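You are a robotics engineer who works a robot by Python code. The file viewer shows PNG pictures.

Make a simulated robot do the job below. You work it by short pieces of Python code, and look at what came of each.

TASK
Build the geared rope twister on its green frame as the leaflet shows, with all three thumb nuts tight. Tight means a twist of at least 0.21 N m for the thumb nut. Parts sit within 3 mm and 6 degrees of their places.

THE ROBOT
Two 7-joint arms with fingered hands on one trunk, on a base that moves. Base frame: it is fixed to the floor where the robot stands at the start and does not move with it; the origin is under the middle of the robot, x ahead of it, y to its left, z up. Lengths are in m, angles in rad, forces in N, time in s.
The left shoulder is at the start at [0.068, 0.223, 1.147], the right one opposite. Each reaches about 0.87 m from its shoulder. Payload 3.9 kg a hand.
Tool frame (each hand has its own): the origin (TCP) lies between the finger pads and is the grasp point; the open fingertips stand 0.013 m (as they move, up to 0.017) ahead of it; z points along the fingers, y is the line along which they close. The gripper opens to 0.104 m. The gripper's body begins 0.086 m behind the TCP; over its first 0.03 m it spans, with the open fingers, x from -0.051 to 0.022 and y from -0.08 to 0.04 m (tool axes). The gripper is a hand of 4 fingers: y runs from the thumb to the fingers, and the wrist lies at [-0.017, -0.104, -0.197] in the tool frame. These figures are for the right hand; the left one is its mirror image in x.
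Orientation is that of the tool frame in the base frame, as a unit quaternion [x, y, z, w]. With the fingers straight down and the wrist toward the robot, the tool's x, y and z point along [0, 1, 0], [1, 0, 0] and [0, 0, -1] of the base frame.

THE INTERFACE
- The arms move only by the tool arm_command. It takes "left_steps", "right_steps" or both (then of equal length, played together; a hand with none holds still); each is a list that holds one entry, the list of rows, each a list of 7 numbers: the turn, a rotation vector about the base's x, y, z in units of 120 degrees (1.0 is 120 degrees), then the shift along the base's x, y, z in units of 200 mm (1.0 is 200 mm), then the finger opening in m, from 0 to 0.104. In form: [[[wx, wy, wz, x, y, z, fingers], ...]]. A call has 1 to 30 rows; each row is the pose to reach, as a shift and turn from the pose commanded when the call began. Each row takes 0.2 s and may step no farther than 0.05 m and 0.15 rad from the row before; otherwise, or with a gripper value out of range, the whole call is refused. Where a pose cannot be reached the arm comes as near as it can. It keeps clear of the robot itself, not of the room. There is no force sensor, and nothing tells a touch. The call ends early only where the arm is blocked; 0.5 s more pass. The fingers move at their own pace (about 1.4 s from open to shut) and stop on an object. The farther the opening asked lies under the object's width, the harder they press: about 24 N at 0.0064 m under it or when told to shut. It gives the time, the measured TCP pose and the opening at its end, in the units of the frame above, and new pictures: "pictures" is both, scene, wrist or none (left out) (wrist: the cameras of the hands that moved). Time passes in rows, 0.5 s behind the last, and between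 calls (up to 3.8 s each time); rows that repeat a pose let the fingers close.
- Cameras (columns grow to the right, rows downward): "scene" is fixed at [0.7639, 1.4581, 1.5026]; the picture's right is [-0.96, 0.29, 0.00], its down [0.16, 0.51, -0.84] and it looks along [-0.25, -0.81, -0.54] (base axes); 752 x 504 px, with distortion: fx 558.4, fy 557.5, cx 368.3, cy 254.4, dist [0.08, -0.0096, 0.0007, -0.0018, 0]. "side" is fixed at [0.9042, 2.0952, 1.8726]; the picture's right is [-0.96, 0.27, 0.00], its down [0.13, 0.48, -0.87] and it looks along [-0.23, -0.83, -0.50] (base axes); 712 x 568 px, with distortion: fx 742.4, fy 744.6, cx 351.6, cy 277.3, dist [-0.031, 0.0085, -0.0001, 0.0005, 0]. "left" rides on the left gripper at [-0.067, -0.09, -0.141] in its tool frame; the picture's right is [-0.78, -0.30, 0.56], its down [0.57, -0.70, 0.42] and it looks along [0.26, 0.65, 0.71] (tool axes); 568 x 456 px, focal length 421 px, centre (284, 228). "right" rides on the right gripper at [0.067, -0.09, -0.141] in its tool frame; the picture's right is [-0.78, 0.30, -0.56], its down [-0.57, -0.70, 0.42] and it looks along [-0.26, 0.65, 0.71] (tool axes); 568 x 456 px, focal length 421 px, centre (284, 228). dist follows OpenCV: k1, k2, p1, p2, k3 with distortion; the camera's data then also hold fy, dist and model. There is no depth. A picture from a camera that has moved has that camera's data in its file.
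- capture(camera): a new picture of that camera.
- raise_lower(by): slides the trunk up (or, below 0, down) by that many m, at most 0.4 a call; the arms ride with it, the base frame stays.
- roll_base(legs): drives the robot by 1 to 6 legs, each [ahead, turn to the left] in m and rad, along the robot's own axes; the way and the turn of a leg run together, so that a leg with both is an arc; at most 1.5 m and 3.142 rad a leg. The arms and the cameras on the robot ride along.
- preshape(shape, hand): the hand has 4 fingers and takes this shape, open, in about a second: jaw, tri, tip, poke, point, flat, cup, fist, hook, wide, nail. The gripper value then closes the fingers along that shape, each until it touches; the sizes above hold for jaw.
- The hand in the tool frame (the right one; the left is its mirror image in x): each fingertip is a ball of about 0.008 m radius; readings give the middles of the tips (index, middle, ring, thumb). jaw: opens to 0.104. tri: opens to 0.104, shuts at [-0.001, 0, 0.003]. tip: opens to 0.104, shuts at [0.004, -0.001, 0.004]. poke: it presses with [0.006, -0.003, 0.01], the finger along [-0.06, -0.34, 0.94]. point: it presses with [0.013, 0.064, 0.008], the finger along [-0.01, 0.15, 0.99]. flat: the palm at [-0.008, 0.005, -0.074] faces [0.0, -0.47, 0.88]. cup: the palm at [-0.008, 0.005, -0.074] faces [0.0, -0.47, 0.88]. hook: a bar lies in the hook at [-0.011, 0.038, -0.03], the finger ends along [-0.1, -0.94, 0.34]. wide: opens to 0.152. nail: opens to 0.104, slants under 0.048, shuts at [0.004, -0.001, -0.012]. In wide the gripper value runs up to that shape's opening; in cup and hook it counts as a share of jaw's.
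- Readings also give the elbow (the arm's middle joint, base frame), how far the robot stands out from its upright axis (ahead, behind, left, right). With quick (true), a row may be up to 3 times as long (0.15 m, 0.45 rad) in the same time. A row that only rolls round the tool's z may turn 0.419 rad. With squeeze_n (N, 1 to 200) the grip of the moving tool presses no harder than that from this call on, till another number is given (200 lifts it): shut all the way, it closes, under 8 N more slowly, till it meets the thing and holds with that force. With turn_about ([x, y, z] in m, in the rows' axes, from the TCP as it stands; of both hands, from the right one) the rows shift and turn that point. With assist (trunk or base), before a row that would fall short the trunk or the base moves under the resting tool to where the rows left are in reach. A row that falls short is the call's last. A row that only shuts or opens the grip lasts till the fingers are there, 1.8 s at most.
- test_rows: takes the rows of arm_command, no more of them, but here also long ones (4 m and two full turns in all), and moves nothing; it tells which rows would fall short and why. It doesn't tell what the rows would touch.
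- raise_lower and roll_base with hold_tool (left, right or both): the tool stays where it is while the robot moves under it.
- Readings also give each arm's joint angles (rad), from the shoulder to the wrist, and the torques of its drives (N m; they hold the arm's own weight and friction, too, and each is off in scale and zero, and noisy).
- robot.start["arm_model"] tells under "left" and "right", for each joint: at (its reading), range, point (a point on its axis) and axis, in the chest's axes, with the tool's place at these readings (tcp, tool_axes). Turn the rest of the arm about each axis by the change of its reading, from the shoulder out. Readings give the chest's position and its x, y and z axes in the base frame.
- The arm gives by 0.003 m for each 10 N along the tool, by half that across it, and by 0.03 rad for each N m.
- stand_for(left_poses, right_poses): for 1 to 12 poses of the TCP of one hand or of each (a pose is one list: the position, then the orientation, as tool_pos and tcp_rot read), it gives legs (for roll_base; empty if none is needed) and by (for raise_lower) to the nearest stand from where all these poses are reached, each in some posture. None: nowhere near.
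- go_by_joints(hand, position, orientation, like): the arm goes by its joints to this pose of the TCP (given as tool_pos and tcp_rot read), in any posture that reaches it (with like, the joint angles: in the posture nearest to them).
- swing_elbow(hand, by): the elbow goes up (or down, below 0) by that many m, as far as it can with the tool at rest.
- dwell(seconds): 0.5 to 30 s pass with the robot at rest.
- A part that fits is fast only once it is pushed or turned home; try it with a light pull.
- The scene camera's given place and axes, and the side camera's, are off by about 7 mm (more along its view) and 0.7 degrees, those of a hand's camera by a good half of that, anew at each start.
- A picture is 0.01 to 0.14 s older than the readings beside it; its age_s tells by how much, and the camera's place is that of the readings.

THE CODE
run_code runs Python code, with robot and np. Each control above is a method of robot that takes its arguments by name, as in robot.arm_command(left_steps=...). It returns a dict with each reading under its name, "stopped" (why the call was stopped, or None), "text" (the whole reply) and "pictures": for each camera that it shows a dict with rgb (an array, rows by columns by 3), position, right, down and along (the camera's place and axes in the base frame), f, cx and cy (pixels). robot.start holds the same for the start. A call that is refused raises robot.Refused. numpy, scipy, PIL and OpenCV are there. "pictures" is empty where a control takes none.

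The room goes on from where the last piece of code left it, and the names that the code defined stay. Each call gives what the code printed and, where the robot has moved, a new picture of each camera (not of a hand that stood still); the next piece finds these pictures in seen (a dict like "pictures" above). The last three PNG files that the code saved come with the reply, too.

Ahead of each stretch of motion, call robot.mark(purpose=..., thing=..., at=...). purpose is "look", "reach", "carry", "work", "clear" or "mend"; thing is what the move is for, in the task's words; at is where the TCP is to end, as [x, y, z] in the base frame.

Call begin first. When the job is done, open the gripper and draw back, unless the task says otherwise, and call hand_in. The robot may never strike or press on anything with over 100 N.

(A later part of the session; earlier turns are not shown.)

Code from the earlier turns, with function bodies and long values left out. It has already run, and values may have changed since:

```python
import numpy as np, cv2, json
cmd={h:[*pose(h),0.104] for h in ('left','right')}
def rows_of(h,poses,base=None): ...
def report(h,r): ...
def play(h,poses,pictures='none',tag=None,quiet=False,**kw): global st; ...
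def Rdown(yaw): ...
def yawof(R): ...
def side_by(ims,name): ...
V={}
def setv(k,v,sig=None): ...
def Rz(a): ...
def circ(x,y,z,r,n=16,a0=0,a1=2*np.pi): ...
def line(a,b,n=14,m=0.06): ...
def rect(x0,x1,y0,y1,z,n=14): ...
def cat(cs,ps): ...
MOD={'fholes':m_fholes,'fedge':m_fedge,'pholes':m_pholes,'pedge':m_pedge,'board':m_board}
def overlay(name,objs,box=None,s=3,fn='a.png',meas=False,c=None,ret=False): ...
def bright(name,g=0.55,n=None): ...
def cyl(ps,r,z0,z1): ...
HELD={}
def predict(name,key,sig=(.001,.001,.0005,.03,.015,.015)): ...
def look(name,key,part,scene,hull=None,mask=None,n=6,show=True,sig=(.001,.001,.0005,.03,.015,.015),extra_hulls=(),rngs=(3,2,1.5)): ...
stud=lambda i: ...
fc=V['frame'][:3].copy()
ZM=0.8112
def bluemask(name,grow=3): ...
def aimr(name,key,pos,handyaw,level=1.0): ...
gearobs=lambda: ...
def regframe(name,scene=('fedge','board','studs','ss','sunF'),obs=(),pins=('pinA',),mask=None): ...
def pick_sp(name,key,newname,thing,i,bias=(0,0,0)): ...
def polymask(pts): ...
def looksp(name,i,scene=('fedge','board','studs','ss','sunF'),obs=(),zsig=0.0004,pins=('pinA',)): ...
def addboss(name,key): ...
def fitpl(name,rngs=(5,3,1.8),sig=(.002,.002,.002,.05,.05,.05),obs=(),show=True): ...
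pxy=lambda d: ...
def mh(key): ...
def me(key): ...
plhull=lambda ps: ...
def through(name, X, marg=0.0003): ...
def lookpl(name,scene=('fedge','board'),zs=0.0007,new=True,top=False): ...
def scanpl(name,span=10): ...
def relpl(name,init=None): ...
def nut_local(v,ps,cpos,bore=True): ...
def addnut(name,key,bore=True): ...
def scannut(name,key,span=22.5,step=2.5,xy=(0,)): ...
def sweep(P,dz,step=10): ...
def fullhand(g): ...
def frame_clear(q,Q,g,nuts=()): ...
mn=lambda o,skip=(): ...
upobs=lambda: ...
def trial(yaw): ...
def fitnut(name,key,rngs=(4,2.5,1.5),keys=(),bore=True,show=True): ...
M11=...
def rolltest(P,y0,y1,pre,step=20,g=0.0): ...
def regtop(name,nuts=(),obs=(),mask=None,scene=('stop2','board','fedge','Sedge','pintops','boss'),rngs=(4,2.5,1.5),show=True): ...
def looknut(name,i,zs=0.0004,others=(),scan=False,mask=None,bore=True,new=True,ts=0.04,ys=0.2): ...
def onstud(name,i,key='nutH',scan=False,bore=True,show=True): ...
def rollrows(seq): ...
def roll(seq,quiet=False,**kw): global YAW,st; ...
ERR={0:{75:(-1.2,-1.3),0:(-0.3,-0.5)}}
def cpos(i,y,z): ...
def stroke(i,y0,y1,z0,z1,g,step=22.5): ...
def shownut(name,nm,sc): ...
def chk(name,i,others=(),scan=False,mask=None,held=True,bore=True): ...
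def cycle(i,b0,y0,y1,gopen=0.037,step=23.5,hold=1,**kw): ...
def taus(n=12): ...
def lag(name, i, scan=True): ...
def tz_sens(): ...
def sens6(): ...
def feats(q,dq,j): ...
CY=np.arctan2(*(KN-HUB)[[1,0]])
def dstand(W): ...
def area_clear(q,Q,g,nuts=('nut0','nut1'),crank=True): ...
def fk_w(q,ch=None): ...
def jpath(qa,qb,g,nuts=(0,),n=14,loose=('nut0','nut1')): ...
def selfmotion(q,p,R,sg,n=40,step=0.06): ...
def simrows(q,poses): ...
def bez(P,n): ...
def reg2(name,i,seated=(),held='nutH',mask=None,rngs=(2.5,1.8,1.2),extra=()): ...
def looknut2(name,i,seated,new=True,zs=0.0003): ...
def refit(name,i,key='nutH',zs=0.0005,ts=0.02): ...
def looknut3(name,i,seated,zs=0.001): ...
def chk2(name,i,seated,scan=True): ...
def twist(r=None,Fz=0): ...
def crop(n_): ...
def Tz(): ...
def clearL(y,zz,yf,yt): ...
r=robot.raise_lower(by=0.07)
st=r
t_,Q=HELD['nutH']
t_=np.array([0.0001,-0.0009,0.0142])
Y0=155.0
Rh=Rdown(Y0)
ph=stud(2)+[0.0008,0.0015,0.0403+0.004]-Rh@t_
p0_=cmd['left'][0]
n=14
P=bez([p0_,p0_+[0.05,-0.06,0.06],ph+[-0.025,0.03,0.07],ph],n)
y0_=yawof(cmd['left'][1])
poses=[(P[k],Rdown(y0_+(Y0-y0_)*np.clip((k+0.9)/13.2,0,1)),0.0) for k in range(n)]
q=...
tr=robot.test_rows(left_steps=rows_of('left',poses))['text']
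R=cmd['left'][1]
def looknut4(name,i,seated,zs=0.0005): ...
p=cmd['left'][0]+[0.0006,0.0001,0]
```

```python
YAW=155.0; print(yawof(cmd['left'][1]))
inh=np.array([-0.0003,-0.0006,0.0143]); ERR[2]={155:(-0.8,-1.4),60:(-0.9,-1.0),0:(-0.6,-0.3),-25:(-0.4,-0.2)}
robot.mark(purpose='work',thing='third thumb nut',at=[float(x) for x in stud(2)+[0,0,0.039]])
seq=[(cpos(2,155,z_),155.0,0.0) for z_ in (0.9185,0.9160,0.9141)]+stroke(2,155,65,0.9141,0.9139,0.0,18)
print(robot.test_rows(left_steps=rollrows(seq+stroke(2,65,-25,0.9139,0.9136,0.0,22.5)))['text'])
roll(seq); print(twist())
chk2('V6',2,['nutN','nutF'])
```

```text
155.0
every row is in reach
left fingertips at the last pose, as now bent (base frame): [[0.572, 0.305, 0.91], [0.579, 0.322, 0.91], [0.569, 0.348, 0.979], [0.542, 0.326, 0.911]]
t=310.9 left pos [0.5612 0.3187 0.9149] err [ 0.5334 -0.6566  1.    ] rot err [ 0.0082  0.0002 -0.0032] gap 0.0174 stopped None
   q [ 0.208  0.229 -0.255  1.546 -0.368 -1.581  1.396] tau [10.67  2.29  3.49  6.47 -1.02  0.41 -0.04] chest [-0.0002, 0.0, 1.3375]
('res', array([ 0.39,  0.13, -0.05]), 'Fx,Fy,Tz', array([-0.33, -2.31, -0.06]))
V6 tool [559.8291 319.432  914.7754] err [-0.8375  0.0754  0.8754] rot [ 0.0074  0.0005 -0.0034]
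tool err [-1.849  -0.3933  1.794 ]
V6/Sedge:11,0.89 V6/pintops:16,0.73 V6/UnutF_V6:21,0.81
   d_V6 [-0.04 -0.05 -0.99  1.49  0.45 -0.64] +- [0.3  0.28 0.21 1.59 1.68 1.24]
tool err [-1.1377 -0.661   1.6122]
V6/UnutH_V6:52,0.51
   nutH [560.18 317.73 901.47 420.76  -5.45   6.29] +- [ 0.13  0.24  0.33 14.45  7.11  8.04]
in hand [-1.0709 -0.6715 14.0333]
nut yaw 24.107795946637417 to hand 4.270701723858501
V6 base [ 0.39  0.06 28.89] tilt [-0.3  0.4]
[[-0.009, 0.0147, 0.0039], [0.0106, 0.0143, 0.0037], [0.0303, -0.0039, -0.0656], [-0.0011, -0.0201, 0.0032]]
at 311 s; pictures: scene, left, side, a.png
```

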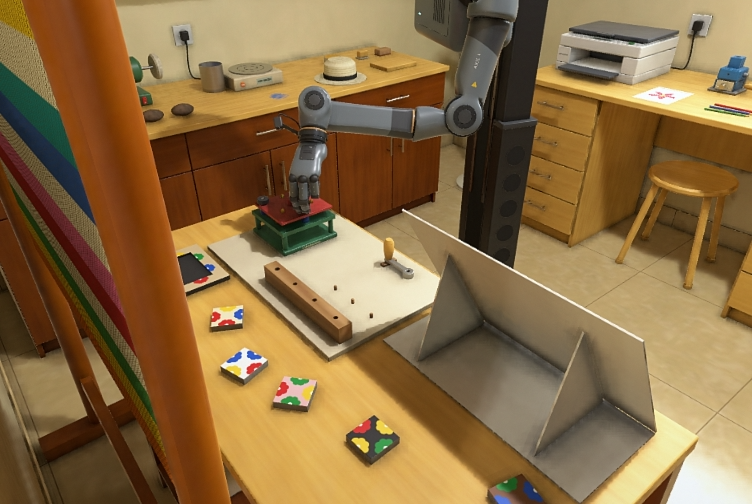

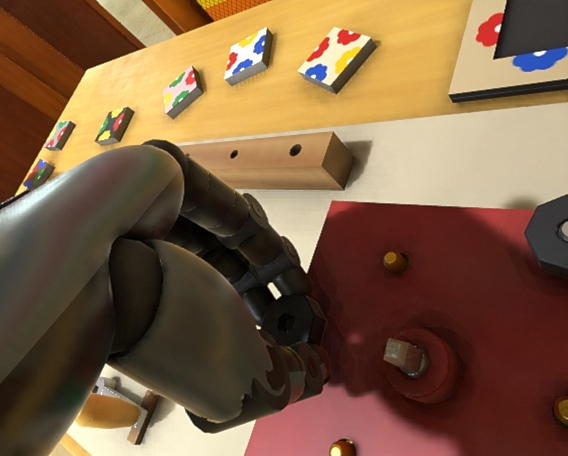

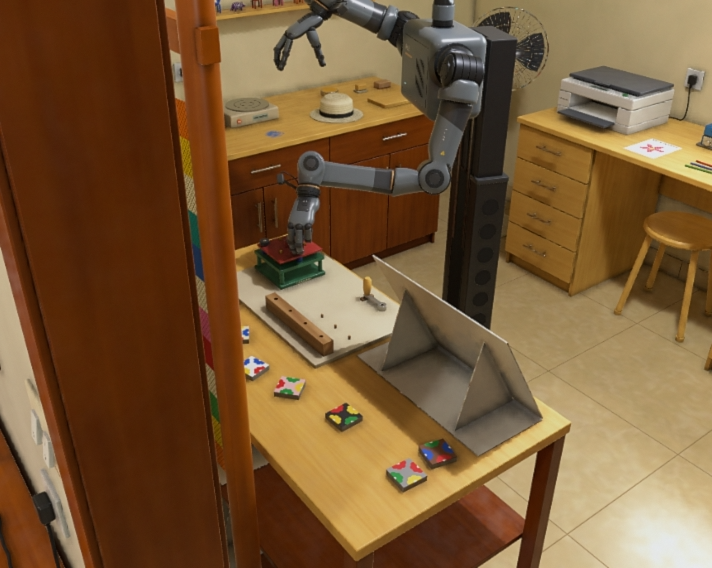

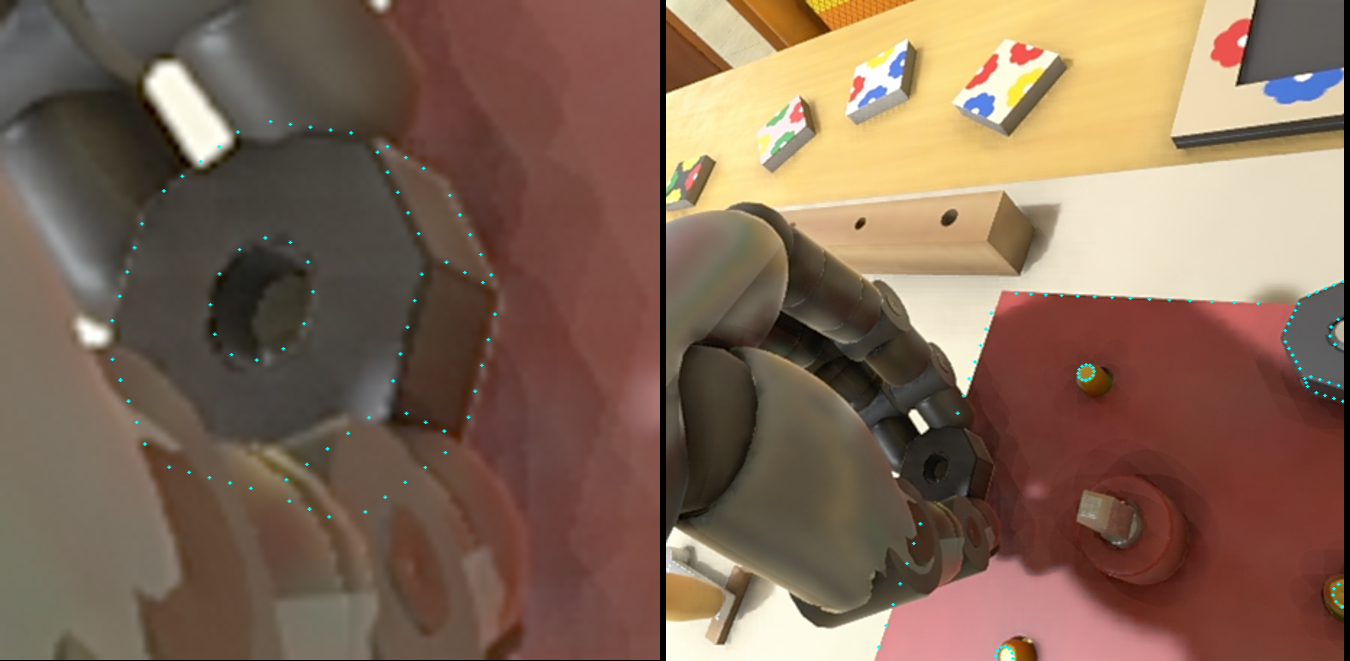

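```python
ERR[2]={155:(-0.8,-1.4),60:(-0.9,-1.5),0:(-0.6,-0.6),-25:(-0.4,-0.3)}
roll(stroke(2,65,-25,0.9139,0.9137,0.0,22.5)); print(twist())
im,a=lag('V7',2)
def cycleL(b0,y0=155,y1=-25,gopen=0.037,arc=0.012,test=False,step=22.6,**kw):
    i=2; zz=fc[2]+b0+0.0143; p=cmd['left'][0]
    back=stroke(i,YAW,y0,p[2],zz,gopen,22.6); n=len(back)
    hs=np.interp([b[1] for b in back],[-25,0,50,85,120,155],[0,0.4,0.9,1,1,0])
    hs[-1]=0
    seq=[(p,YAW,gopen)]+[(b[0]+[0,0,arc*h_],b[1],b[2]) for b,h_ in zip(back,hs)]
    seq+=[(cpos(i,y0,zz),y0,0.0)]*2+stroke(i,y0,y1,zz,zz-0.00125*(y0-y1)/360,0.0,step)
    if test: return robot.test_rows(left_steps=rollrows(seq))['text']
    return roll(seq,**kw)
inh=np.array([0.0003,-0.0004,0.0143])
print(cycleL(0.0282,test=True)); side_by([im],'a.png')
```

```text
t=312.1 left pos [0.5601 0.3179 0.916 ] err [-0.7608 -0.0833  2.3   ] rot err [-0.004  -0.0049  0.0016] gap 0.0175 stopped None
   q [ 0.099  0.838 -0.328  1.763  0.853 -0.901 -0.056] tau [ 9.82  6.89  8.13  4.97 -0.62  0.87 -0.05] chest [0.0002, 0.0003, 1.3375]
('res', array([ 0.13,  0.1 , -0.06]), 'Fx,Fy,Tz', array([ 0.24, -0.83, -0.11]))
V7 tool [560.8801 318.1082 917.3465] err [0.0194 0.1249 3.6465] rot [-0.0011 -0.0066  0.0025]
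in hand [-1.049  -0.4818 13.9537]
nut yaw -65.92148357278893 to hand 3.932857687022505
   tips [[-8.1, 16.2, 4.4], [10.7, 15.3, 4.5], [-1.6, -19.0, 3.2]] gap 0.0175 tau [-0.62, 0.87, -0.05]
every row is in reach
left fingertips at the last pose, as now bent (base frame): [[0.571, 0.304, 0.911], [0.578, 0.322, 0.911], [0.569, 0.347, 0.98], [0.542, 0.325, 0.912]]
at 312 s; pictures: scene, left, side, a.png
```

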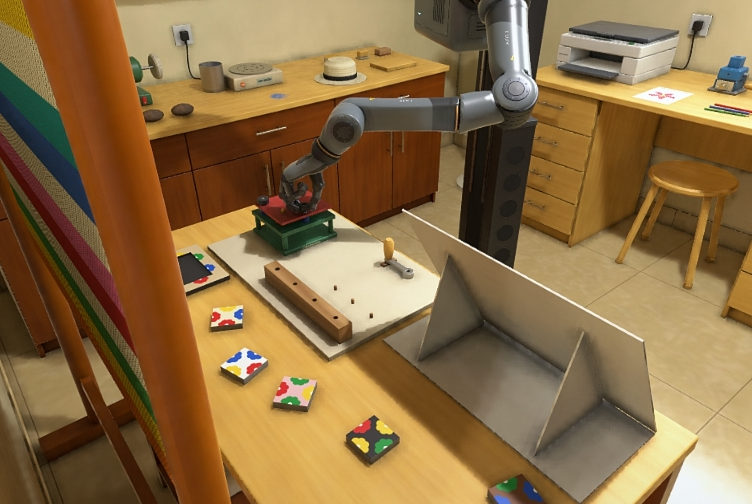

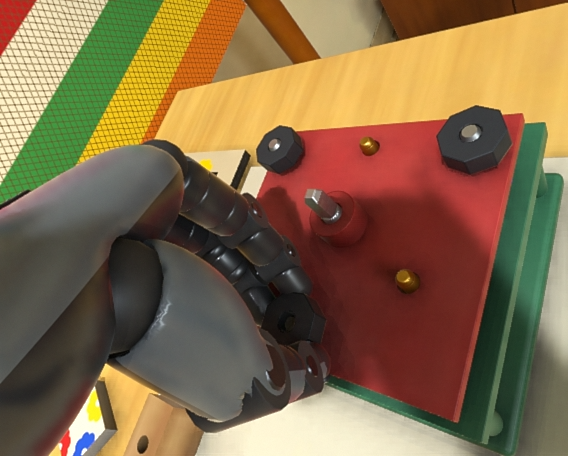

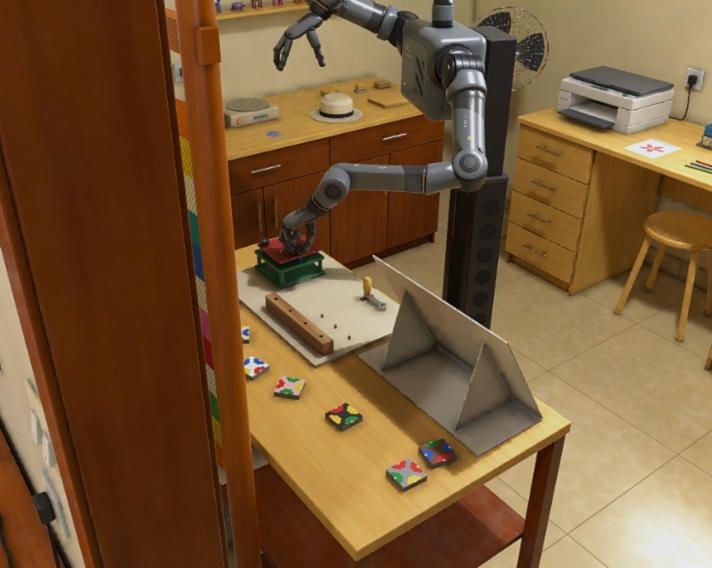

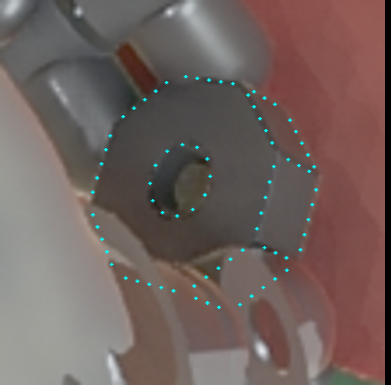

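```python
cycleL(0.0282); print(twist())
chk2('V8',2,['nutN','nutF'])
```

```text
Traceback (most recent call last):
  File "code207", line 1, in <module>
    cycleL(0.0282); print(twist())
    ~~~~~~^^^^^^^^
  File "code206", line 12, in cycleL
    return roll(seq,**kw)
  File "code151", line 6, in roll
    r=robot.arm_command(left_steps=rollrows(seq),pictures='none',**kw); p,y,g=seq[-1]
Refused: row 2 steps farther than a row can; nothing moved
at 312 s; pictures: scene, side
```

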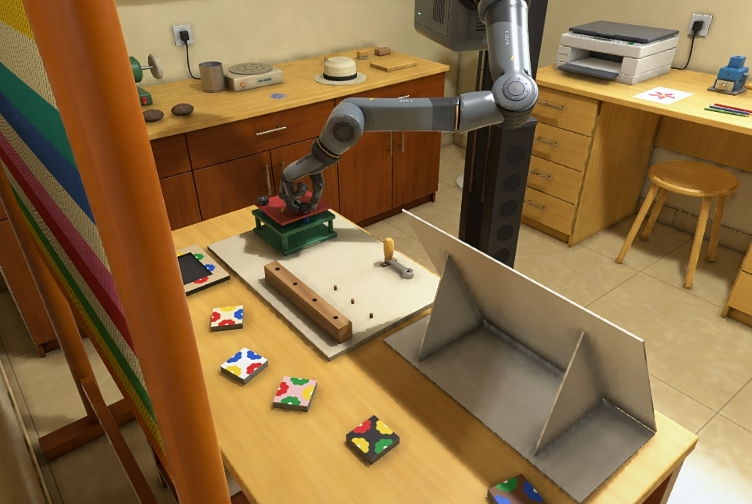

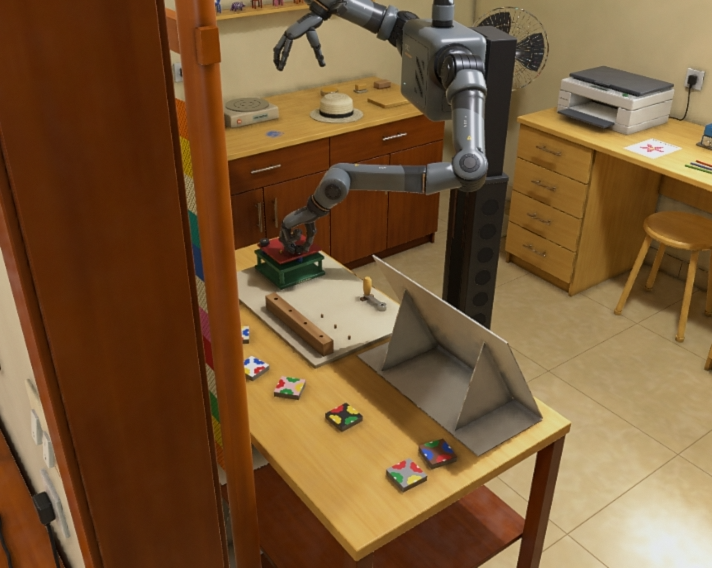

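```python
def cycleL(b0,y0=155,y1=-25,gopen=0.037,arc=0.011,test=False,step=22.6,**kw):
    i=2; zz=fc[2]+b0+0.0143; p=cmd['left'][0]; ya=YAW+8.3; yb=y0-8.3
    seq=[(p,YAW,gopen),(cpos(i,ya,zz+arc),ya,gopen)]+stroke(i,ya,yb,zz+arc,zz+arc,gopen,23.5)+[(cpos(i,y0,zz),y0,gopen)]
    seq+=[(cpos(i,y0,zz),y0,0.0)]*2+stroke(i,y0,y1,zz,zz-0.00125*(y0-y1)/360,0.0,step)
    if test: return robot.test_rows(left_steps=rollrows(seq))['text']
    return roll(seq,**kw)
cycleL(0.0282); print(twist())
chk2('V8',2,['nutN','nutF'])
```

```text
t=318.4 left pos [0.5596 0.3162 0.9157] err [-0.8259 -1.3241  1.2471] rot err [ 0.002  -0.0106 -0.0056] gap 0.0167 stopped None
   q [ 0.093  0.826 -0.319  1.768  0.845 -0.906 -0.068] tau [ 8.88  8.06  8.44  4.02 -1.03  0.42 -0.17] chest [0.0009, -0.0006, 1.3368]
('res', array([-0.28, -0.35, -0.18]), 'Fx,Fy,Tz', array([-1.09,  1.95, -0.13]))
V8 tool [560.6618 315.8117 915.6472] err [ 0.2359 -1.7124  1.1943] rot [ 0.0021 -0.0104 -0.0041]
tool err [-0.5607 -1.7474  0.1883]
V8/fedge:19,0.48 V8/Sedge:25,0.51 V8/pintops:18,0.89 V8/UnutN_V8:76,0.70 V8/UnutF_V8:81,0.43
   d_V8 [ 0.85  0.23 -1.24  1.52 -0.48 -0.96] +- [0.25 0.27 0.14 1.19 1.11 1.03]
tool err [-1.4154 -1.7692  1.3927]
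V8/UnutH_V8:52,0.50
   nutH [  559.83   317.38   900.76 -1001.98    11.74    -6.62] +- [ 0.24  0.11  0.32 12.79  8.12  7.51]
in hand [ 1.7104 -0.0563 15.1006]
nut yaw -57.40893925886022 to hand 12.831378490898985
V8 base [ 0.04 -0.29 28.18] tilt [ 0.7 -0.4]
[[-0.0086, 0.015, 0.0051], [0.0117, 0.0158, 0.0046], [0.0301, -0.0047, -0.0652], [-0.0006, -0.019, 0.0027]]
at 318 s; pictures: scene, side, a.png
```

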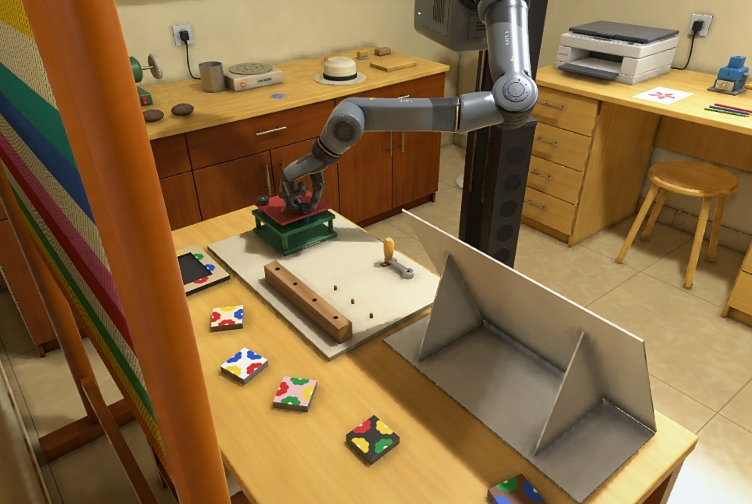

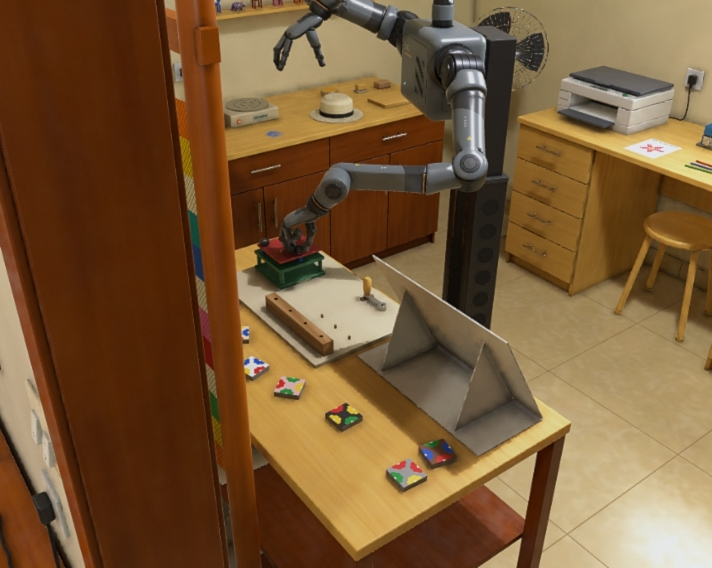

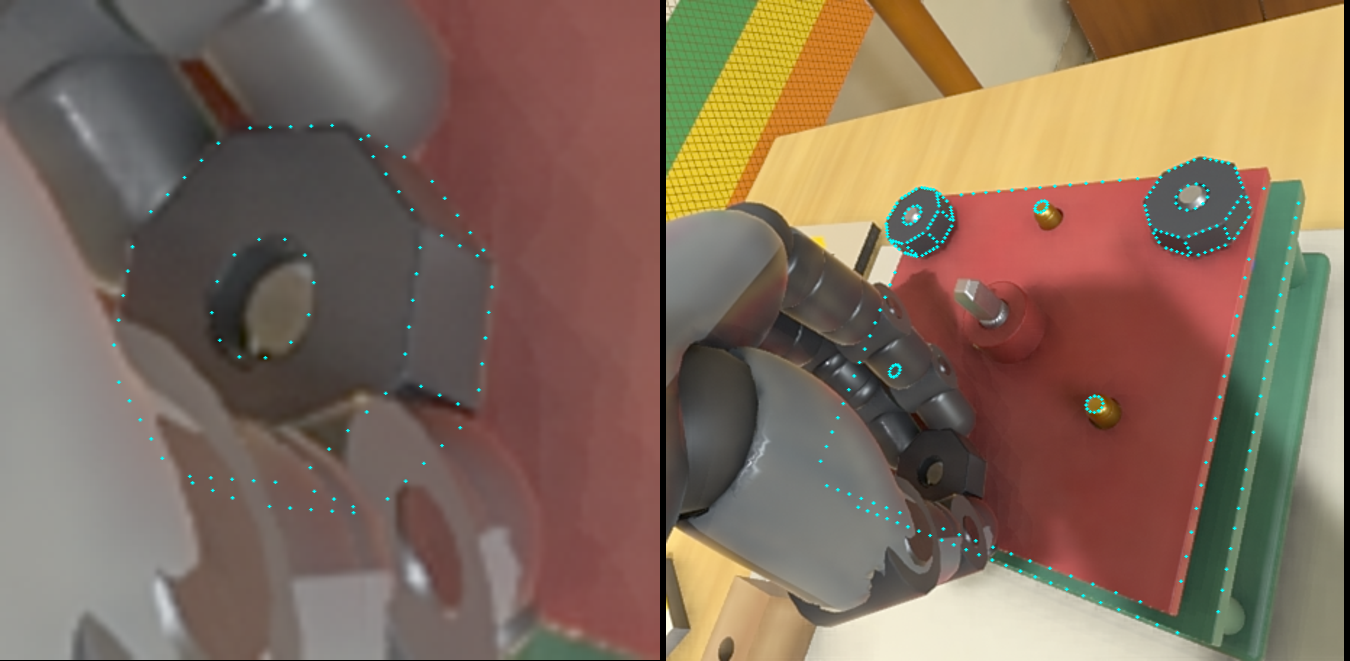

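```python
inh=np.array([0.0009,-0.0003,0.0143])
for b in (0.0277,0.0271,0.0265):
    r=cycleL(b); print(twist())
    if r['stopped']: break
chk2('V9',2,['nutN','nutF'])
```

```text
t=325.0 left pos [0.5582 0.3142 0.9131] err [-1.8817 -2.8226 -0.8529] rot err [ 0.006  -0.0057 -0.0056] gap 0.0196 stopped None
   q [ 0.093  0.808 -0.312  1.765  0.836 -0.92  -0.077] tau [10.36  7.76  8.47  4.5  -1.01  0.7  -0.12] chest [0.0009, -0.0004, 1.3368]
('res', array([-0.27, -0.06, -0.13]), 'Fx,Fy,Tz', array([ 0.19,  1.35, -0.09]))
t=331.5 left pos [0.5584 0.3175 0.9147] err [-1.6817  0.4774  1.3471] rot err [ 0.0054 -0.0084 -0.0028] gap 0.0196 stopped None
   q [ 0.087  0.819 -0.316  1.77   0.836 -0.911 -0.068] tau [ 9.51  7.58  7.91  4.96 -0.73  0.12 -0.05] chest [0.0011, -0.0003, 1.3364]
('res', array([ 0.02, -0.65, -0.06]), 'Fx,Fy,Tz', array([-3.01,  1.12, -0.03]))
t=337.9 left pos [0.5592 0.3169 0.9141] err [-0.8817 -0.1226  1.3471] rot err [-0.0023 -0.0038  0.0016] gap 0.0184 stopped None
   q [ 0.091  0.815 -0.316  1.761  0.84  -0.908 -0.07 ] tau [ 9.03  8.33  8.46  4.93 -1.12  0.38 -0.12] chest [0.0013, -0.0004, 1.3371]
('res', array([-0.38, -0.39, -0.13]), 'Fx,Fy,Tz', array([-1.12,  2.47, -0.04]))
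V9 tool [559.5442 316.3969 915.179 ] err [-0.5375 -0.6256  2.4262] rot [ 0.0001 -0.0066  0.    ]
tool err [-0.4783 -0.9684  0.1784]
V9/fedge:35,0.36 V9/Sedge:27,0.49 V9/pintops:17,0.81 V9/UnutN_V9:69,0.51 V9/UnutF_V9:82,0.49
   d_V9 [ 1.05  0.01  0.63  2.87 -1.39 -1.82] +- [0.23 0.26 0.1  1.11 1.06 0.87]
tool err [-1.1034 -0.9301  1.1499]
V9/UnutH_V9:44,0.64
   nutH [ 559.73  317.65  899.18 -827.02    2.75   -7.45] +- [ 0.24  0.14  0.34 11.95  8.42  8.45]
in hand [ 1.6775 -0.0114 14.7295]
nut yaw -47.384648055064496 to hand -22.36999423940331
V9 base [-0.06 -0.01 26.6 ] tilt [ 0.2 -0.4]
[[-0.0081, 0.0152, 0.0037], [0.011, 0.0151, 0.0036], [0.0306, -0.0057, -0.0646], [-0.001, -0.0202, 0.0032]]
at 338 s; pictures: scene, side, a.png
```

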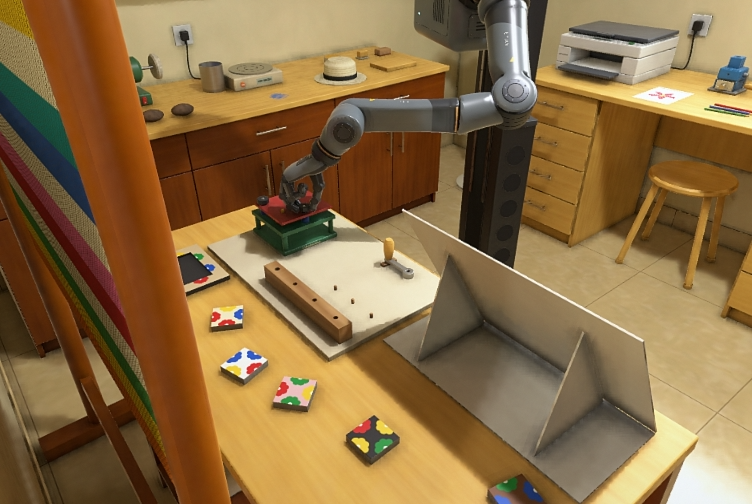

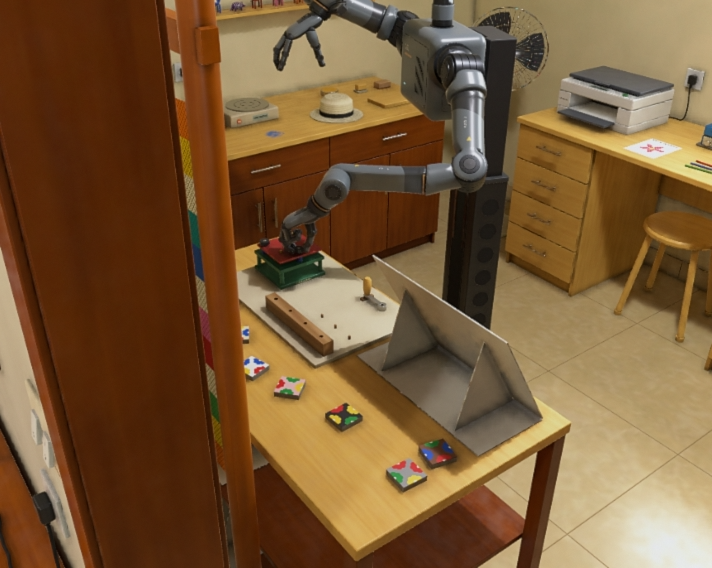

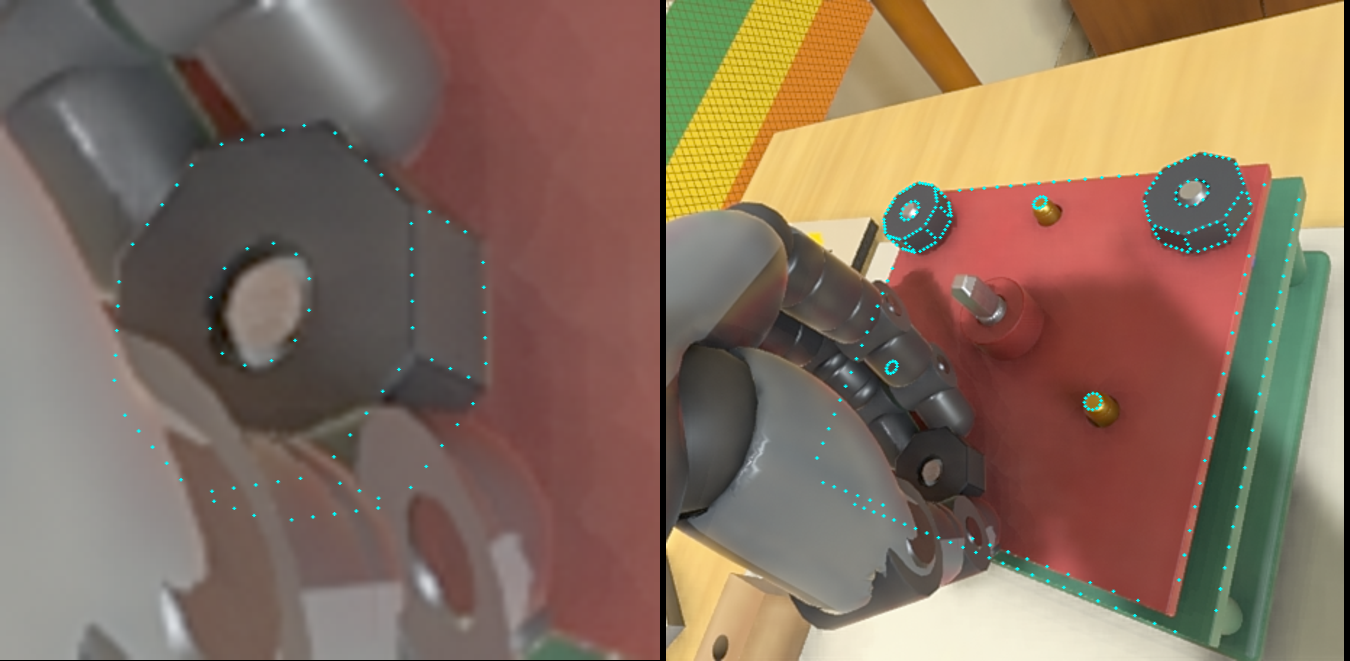

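```python
ERR[2]={155:(-0.8,-1.4),60:(-0.9,-1.5),0:(-0.8,-0.3),-25:(-0.9,0.2)}
for b in (0.0260,0.0254,0.0249):
    r=cycleL(b); print(twist())
    if r['stopped'] or Tz()>0.2: break
chk2('W1',2,['nutN','nutF'])
```

```text
t=344.3 left pos [0.5613 0.3155 0.9113] err [ 0.7183 -1.0226 -0.9529] rot err [ 0.0054 -0.0084 -0.0056] gap 0.0172 stopped None
   q [ 0.098  0.829 -0.335  1.759  0.843 -0.894 -0.063] tau [10.34  7.29  8.15  5.1  -0.7   0.52  0.  ] chest [0.0008, -0.0004, 1.3372]
('res', array([ 0.05, -0.25, -0.01]), 'Fx,Fy,Tz', array([-1.24,  0.23, -0.01]))
t=350.9 left pos [0.5587 0.3158 0.9115] err [-1.8817 -0.7226 -0.1529] rot err [ 0.006  -0.0057 -0.0028] gap 0.0164 stopped None
   q [ 0.093  0.808 -0.316  1.759  0.831 -0.915 -0.073] tau [ 9.48  7.02  7.74  4.81 -0.64  0.55 -0.07] chest [0.001, -0.0001, 1.337]
('res', array([ 0.11, -0.21, -0.08]), 'Fx,Fy,Tz', array([-1.16, -0.11, -0.11]))
t=357.6 left pos [0.558  0.3142 0.9105] err [-2.5817 -2.3226 -0.6529] rot err [ 0.0038 -0.0023 -0.0012] gap 0.0174 stopped None
   q [ 0.087  0.773 -0.29   1.752  0.82  -0.937 -0.099] tau [10.54  6.99  7.97  5.04 -0.75  0.68 -0.06] chest [0.0005, -0.0006, 1.3371]
('res', array([-0.03, -0.08, -0.07]), 'Fx,Fy,Tz', array([-0.31,  0.26, -0.07]))
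W1 tool [559.6245 315.7665 911.4881] err [-0.9572 -0.7561  0.3352] rot [ 0.0045 -0.0031 -0.003 ]
tool err [-1.21   -1.1743 -0.2649]
W1/fedge:23,0.37 W1/Sedge:29,0.38 W1/pintops:19,0.54 W1/UnutN_W1:68,0.51 W1/UnutF_W1:80,0.47
   d_W1 [ 0.6  -0.4  -0.92  1.03  0.07  0.45] +- [0.22 0.26 0.13 1.16 1.04 0.96]
tool err [-1.903  -1.2459  0.7715]
W1/UnutH_W1:51,0.55
   nutH [ 559.82  317.62  897.1  -860.94    5.08   -8.46] +- [ 0.24  0.12  0.35 10.53  8.1   8.04]
in hand [ 2.5208  0.0334 14.8353]
nut yaw -49.32831613177672 to hand 20.792678543156505
W1 base [ 0.03 -0.05 24.53] tilt [ 0.3 -0.5]
[[-0.0078, 0.0144, 0.0043], [0.0108, 0.0162, 0.0047], [0.0306, -0.0057, -0.0646], [-0.0007, -0.0197, 0.0032]]
at 358 s; pictures: scene, side, a.png
```

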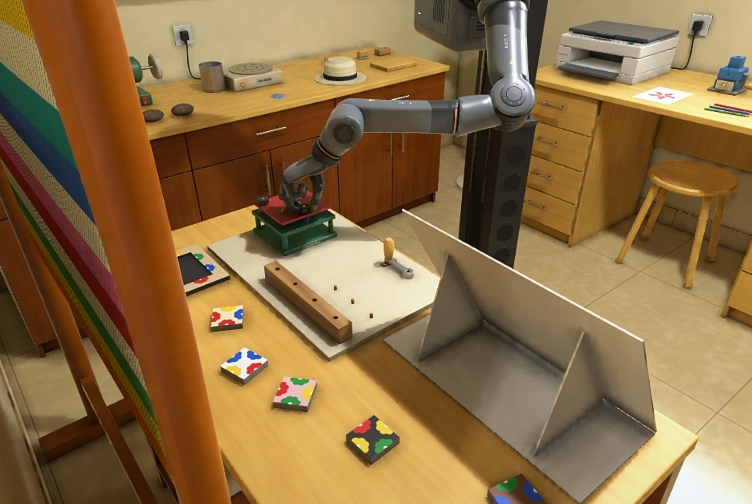

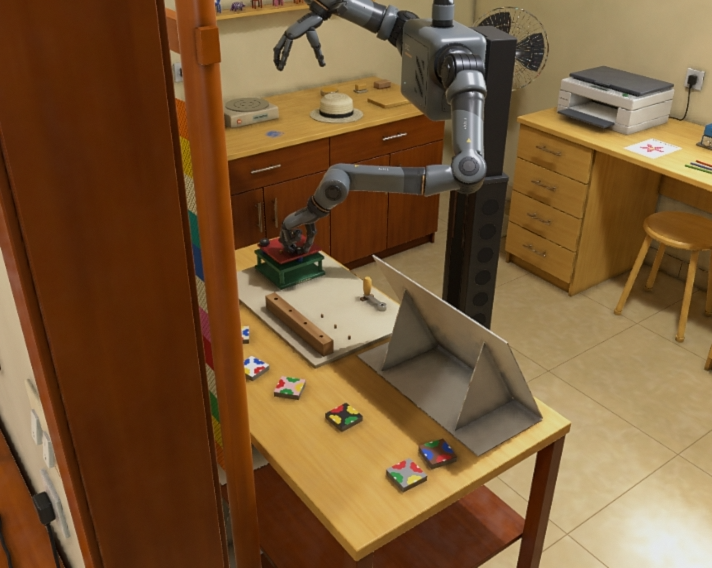

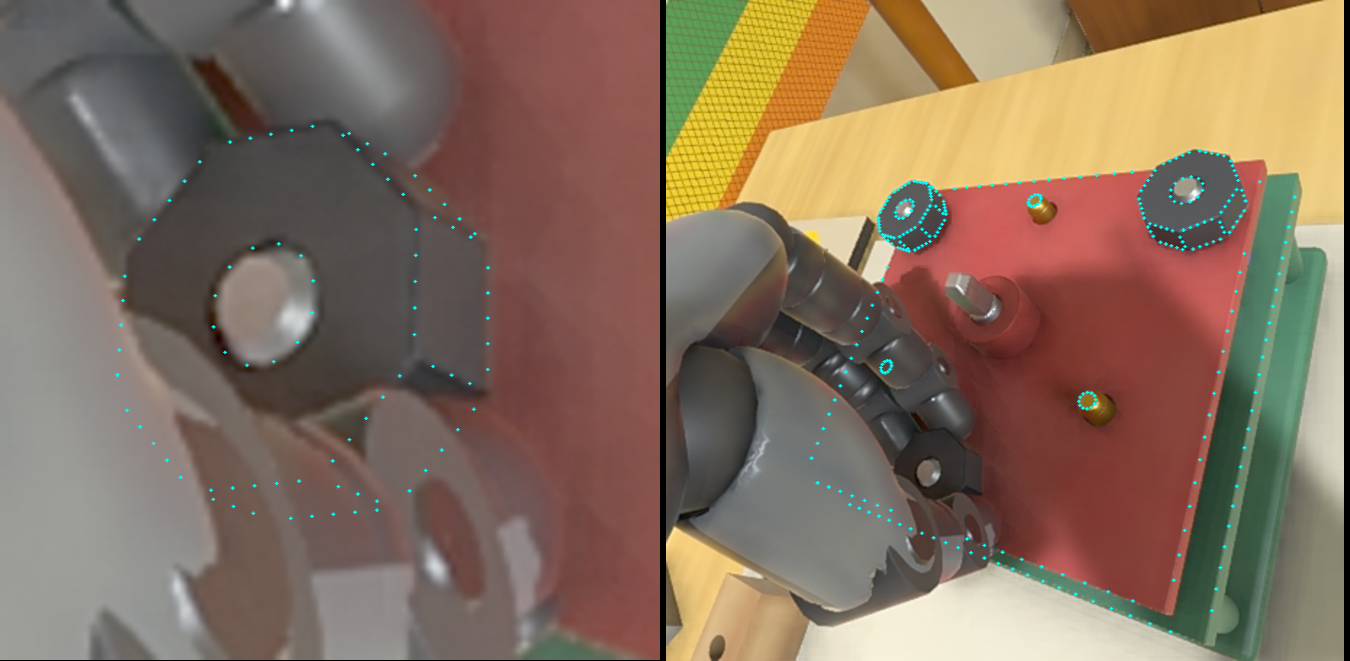

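```python
cycleL(0.0246,y0=132,y1=72,step=20,squeeze_n=24); print(72,twist()); im,a=lag('W2',2); ims=[im]
for k,y in enumerate((42,15)):
    if Tz()>0.17 or st['stopped']: break
    z=cmd['left'][0][2]; roll(stroke(2,YAW,y,z,z,0.0,15)); print(y,twist()); im,a=lag(f'W3{k}',2); ims.append(im)
side_by(ims,'a.png')
```

```text
t=363.1 left pos [0.5614 0.3187 0.9113] err [-0.2262 -0.4596  0.0304] rot err [ 0.0053 -0.0049  0.001 ] gap 0.0159 stopped None
   q [ 0.244  0.227 -0.272  1.492 -0.368 -1.641  1.522] tau [12.61  2.04  3.14  7.17 -1.43  0.4   0.03] chest [0.0001, 0.0008, 1.3368]
72 ('res', array([-0.01,  0.19,  0.02]), 'Fx,Fy,Tz', array([ 0.84, -0.11, -0.01]))
W2 tool [559.2768 319.0348 911.2306] err [-2.3495 -0.1247 -0.0389] rot [ 0.0029 -0.0034 -0.0001]
in hand [ 0.7907 -0.6488 15.21  ]
nut yaw 50.57119087320788 to hand -21.42568494368922
   tips [[-7.8, 14.8, 3.8], [11.3, 14.5, 3.7], [-2.1, -19.2, 3.0]] gap 0.0159 tau [-1.43, 0.4, 0.03]
t=364.0 left pos [0.5614 0.3187 0.9112] err [-0.0854  0.3631 -0.0696] rot err [0.0053 0.002  0.0062] gap 0.0155 stopped None
   q [ 0.113  0.389 -0.314  1.681 -0.178 -1.372  1.136] tau [10.59  3.17  4.53  7.42 -1.21  0.59 -0.14] chest [0.0005, 0.0005, 1.3364]
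42 ('res', array([ 0.16,  0.16, -0.15]), 'Fx,Fy,Tz', array([-0.19, -0.84, -0.2 ]))
W30 tool [559.9003 319.7626 911.3838] err [-1.5851  1.4256  0.1143] rot [0.0059 0.0009 0.0047]
in hand [-0.6696 -0.1873 15.3476]
nut yaw 7.922639762210963 to hand 10.65331966986254
   tips [[-7.8, 14.8, 3.8], [11.2, 12.5, 3.6], [-2.7, -19.2, 3.2]] gap 0.0155 tau [-1.21, 0.59, -0.14]
at 364 s; pictures: scene, left, side, a.png
```

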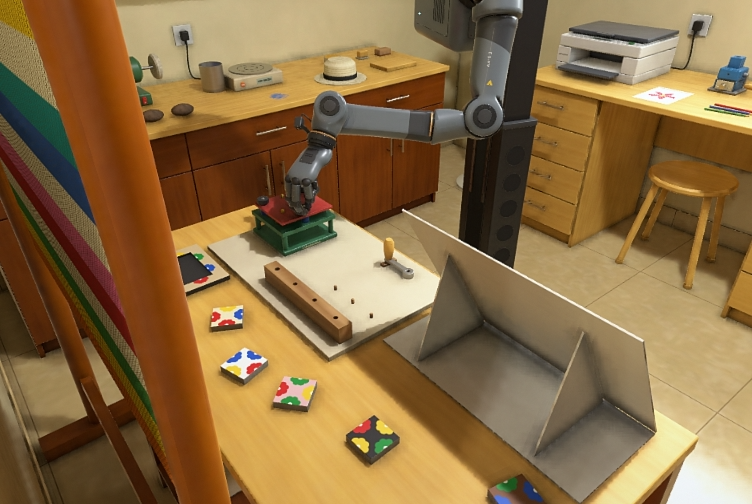

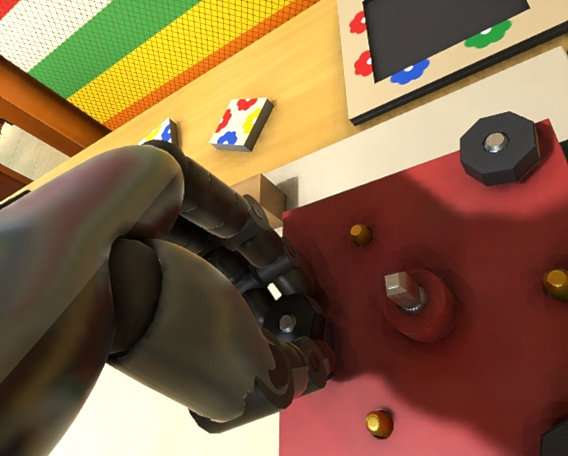

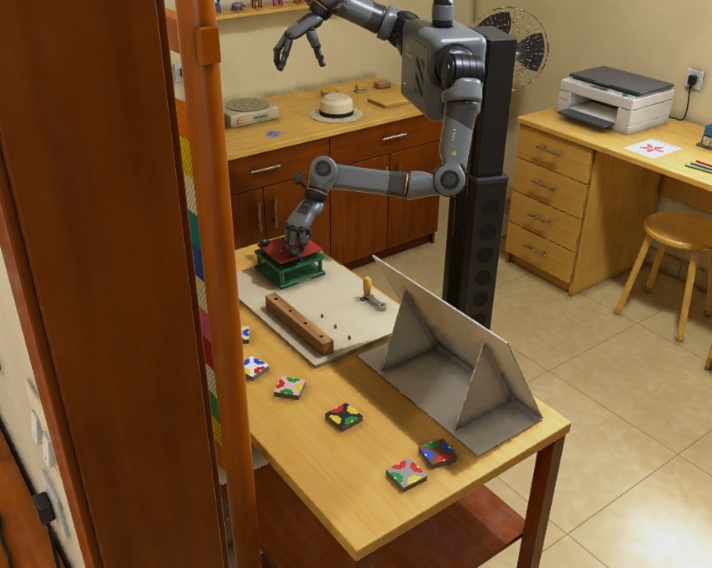

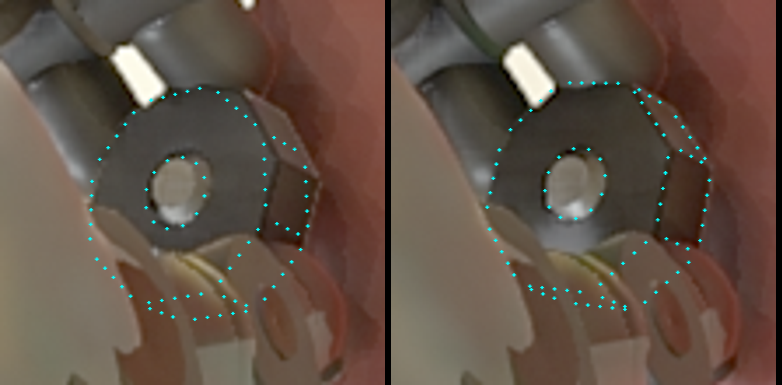

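```python
z=cmd['left'][0][2]; roll(stroke(2,YAW,16,z,z,0.0,8.7)); print(twist()); im,a=lag('W4',2); side_by([im],'a.png')
```

```text
t=365.1 left pos [0.5612 0.319  0.9114] err [0.0467 1.4974 0.1304] rot err [ 0.006  -0.002   0.0089] gap 0.0155 stopped None
   q [ 0.049  0.562 -0.321  1.777  0.108 -1.131  0.768] tau [10.35  3.36  5.68  7.97 -1.06  0.88 -0.21] chest [0.0012, 0.0012, 1.338]
('res', array([ 0.18,  0.26, -0.22]), 'Fx,Fy,Tz', array([ 0.1 , -0.99, -0.32]))
W4 tool [559.7839 319.5828 912.1691] err [-1.3694  2.0802  0.8996] rot [ 0.008  -0.0029  0.0078]
in hand [-1.6033 -0.0983 15.3954]
nut yaw -11.698861632522663 to hand 16.852912559091095
   tips [[-7.8, 14.8, 3.8], [11.2, 12.5, 3.6], [-4.0, -19.2, 3.6]] gap 0.0155 tau [-1.06, 0.88, -0.21]
at 365 s; pictures: scene, left, side, a.png
```

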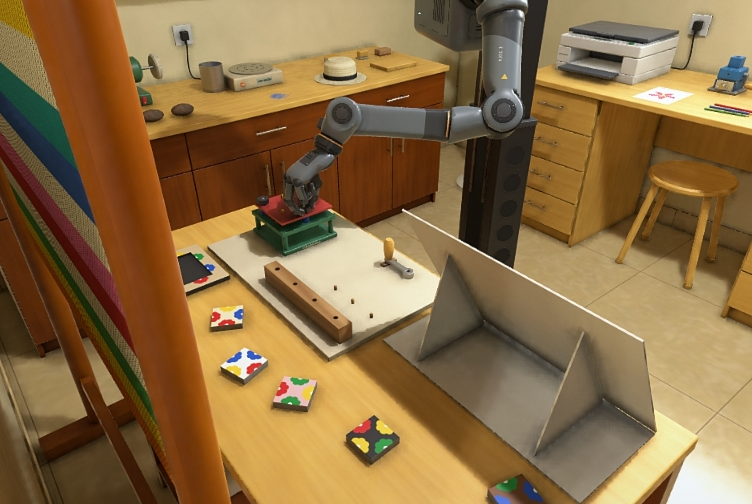

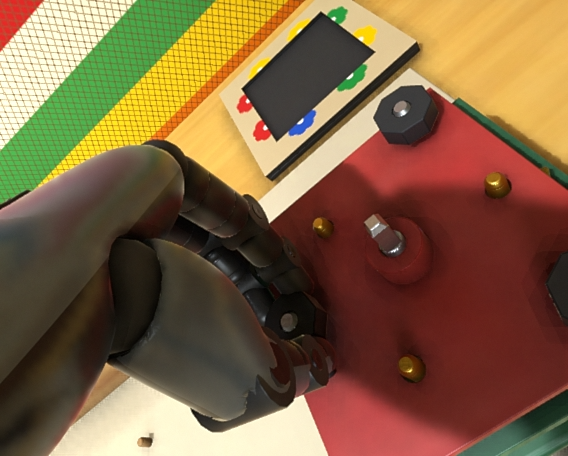

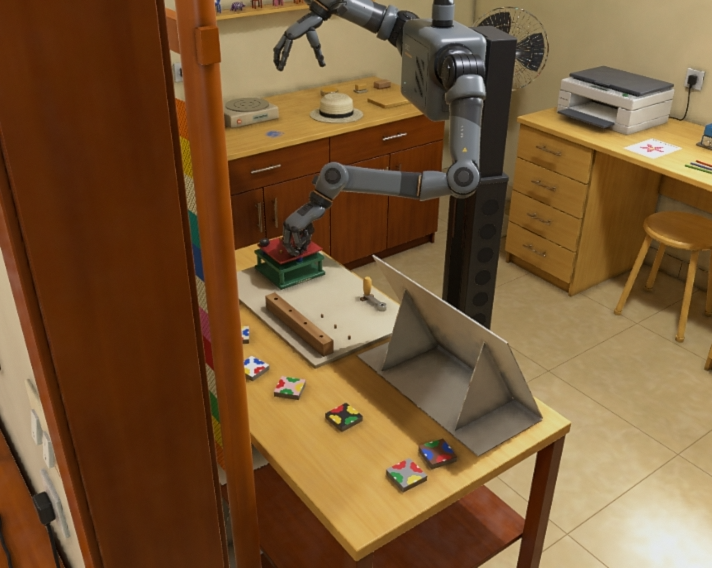

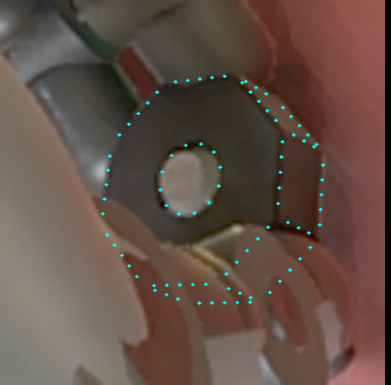

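```python
z=cmd['left'][0][2]; roll(stroke(2,YAW,0,z,z,0.0,8)); print(twist()); im,a=lag('W5',2); side_by([im],'a.png')
```

```text
t=366.0 left pos [0.5603 0.3163 0.9113] err [-0.5902 -0.765   0.0304] rot err [ 0.0014 -0.0042  0.0113] gap 0.0154 stopped None
   q [ 0.044  0.675 -0.325  1.794  0.358 -1.002  0.499] tau [ 9.82  5.79  7.55  6.2  -1.3   0.5  -0.36] chest [-0.0002, -0.0001, 1.3383]
('res', array([-0.21, -0.21, -0.37]), 'Fx,Fy,Tz', array([-0.86,  1.63, -0.37]))
W5 tool [560.7827 317.2527 910.4116] err [-0.1075  0.1877 -0.8579] rot [ 0.0001 -0.004   0.0097]
in hand [ 0.2642 -0.3745 15.141 ]
nut yaw -24.244580388245744 to hand 20.20222832869456
   tips [[-7.8, 14.8, 3.8], [11.2, 13.4, 4.5], [-3.3, -18.5, 3.1]] gap 0.0154 tau [-1.3, 0.5, -0.36]
at 366 s; pictures: scene, left, side, a.png
```

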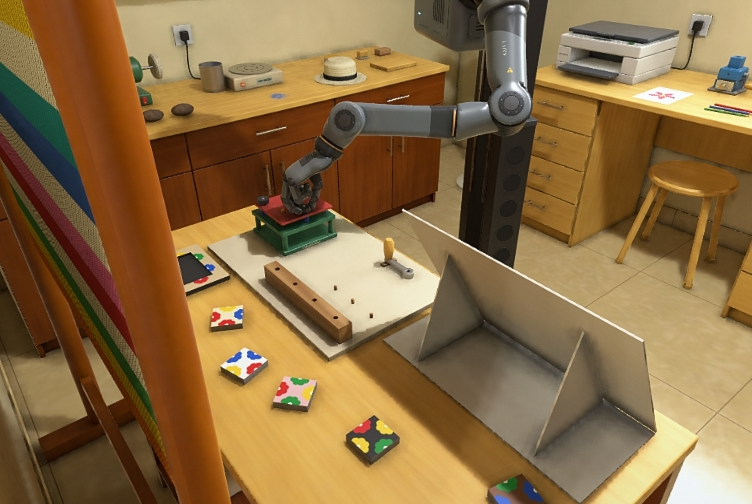

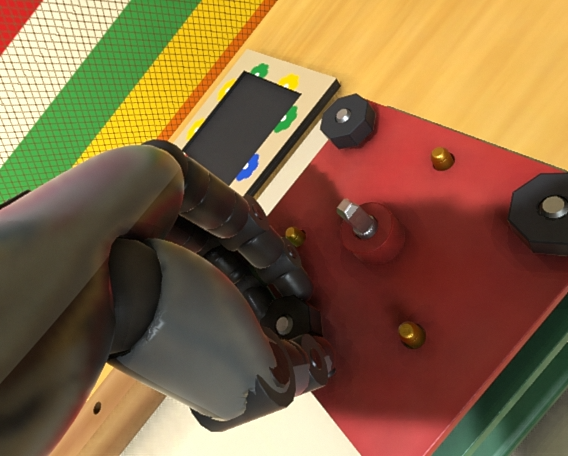

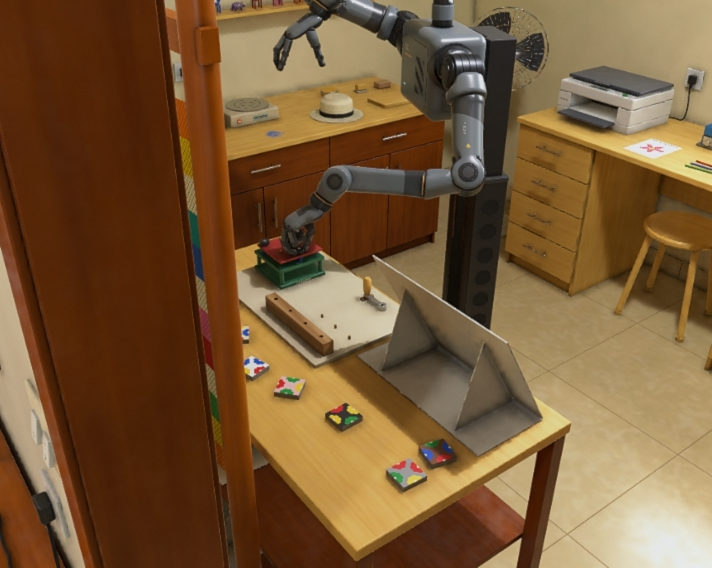

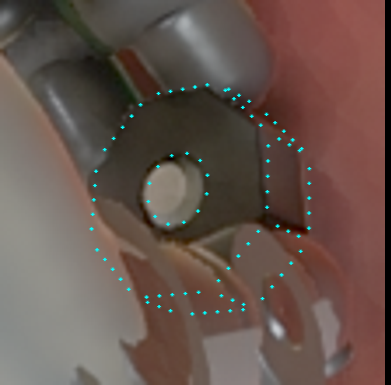

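```python
V['nutL']=np.r_[stud(2)[:2],fc[2]+0.0245,V['nutH'][3],0,0]
setv('cr',[0.3823,0.5217,ZM,CY,0,0],[.003,.003,.0004,.1,.005,.005])
setv('cdim',[0.012,0.014,0.0042,0.0,0.007,0.012,0.0655,0.064,0.0065],[.001,.002,.001,.1,.001,.002,.002,.003,.002])
def crank_local(v):
    rh,hh,sq,an,wa,za,Lk,hk,rk=v['cdim']; Rq=Rz(an)
    hub=[circ(0,0,hh,rh,28)]; sqr=[(X@Rq.T,T@Rq.T) for X,T in rect(-sq,sq,-sq,sq,hh,5)]
    arm=[line((0.013,s*wa,za),(0.052,s*wa,za),12,0.02) for s in (1,-1)]; kn=[circ(Lk,0,hk,rk,16)]
    return hub,sqr,arm,kn
def addcrank(key):
    for j,nm in enumerate(('hub','sq','arm','kn')): MOD[key+nm]=(lambda j:lambda v:cat(crank_local(v)[j],v[key]))(j)
    return [key+nm for nm in ('hub','sq','arm','kn')]
CR=addcrank('cr')
ims=[overlay(n_,CR,b,3.2,ret=True,c=bright(n_,0.8)) for n_,b in (('T2',(385,20,535,310)),('T3',(355,0,505,295)))]+[overlay('V1',CR,(350,160,568,340),3.2,ret=True,c=bright('V1',0.7))]
side_by(ims,'a.png')
```

```text
at 366 s; pictures: a.png
```

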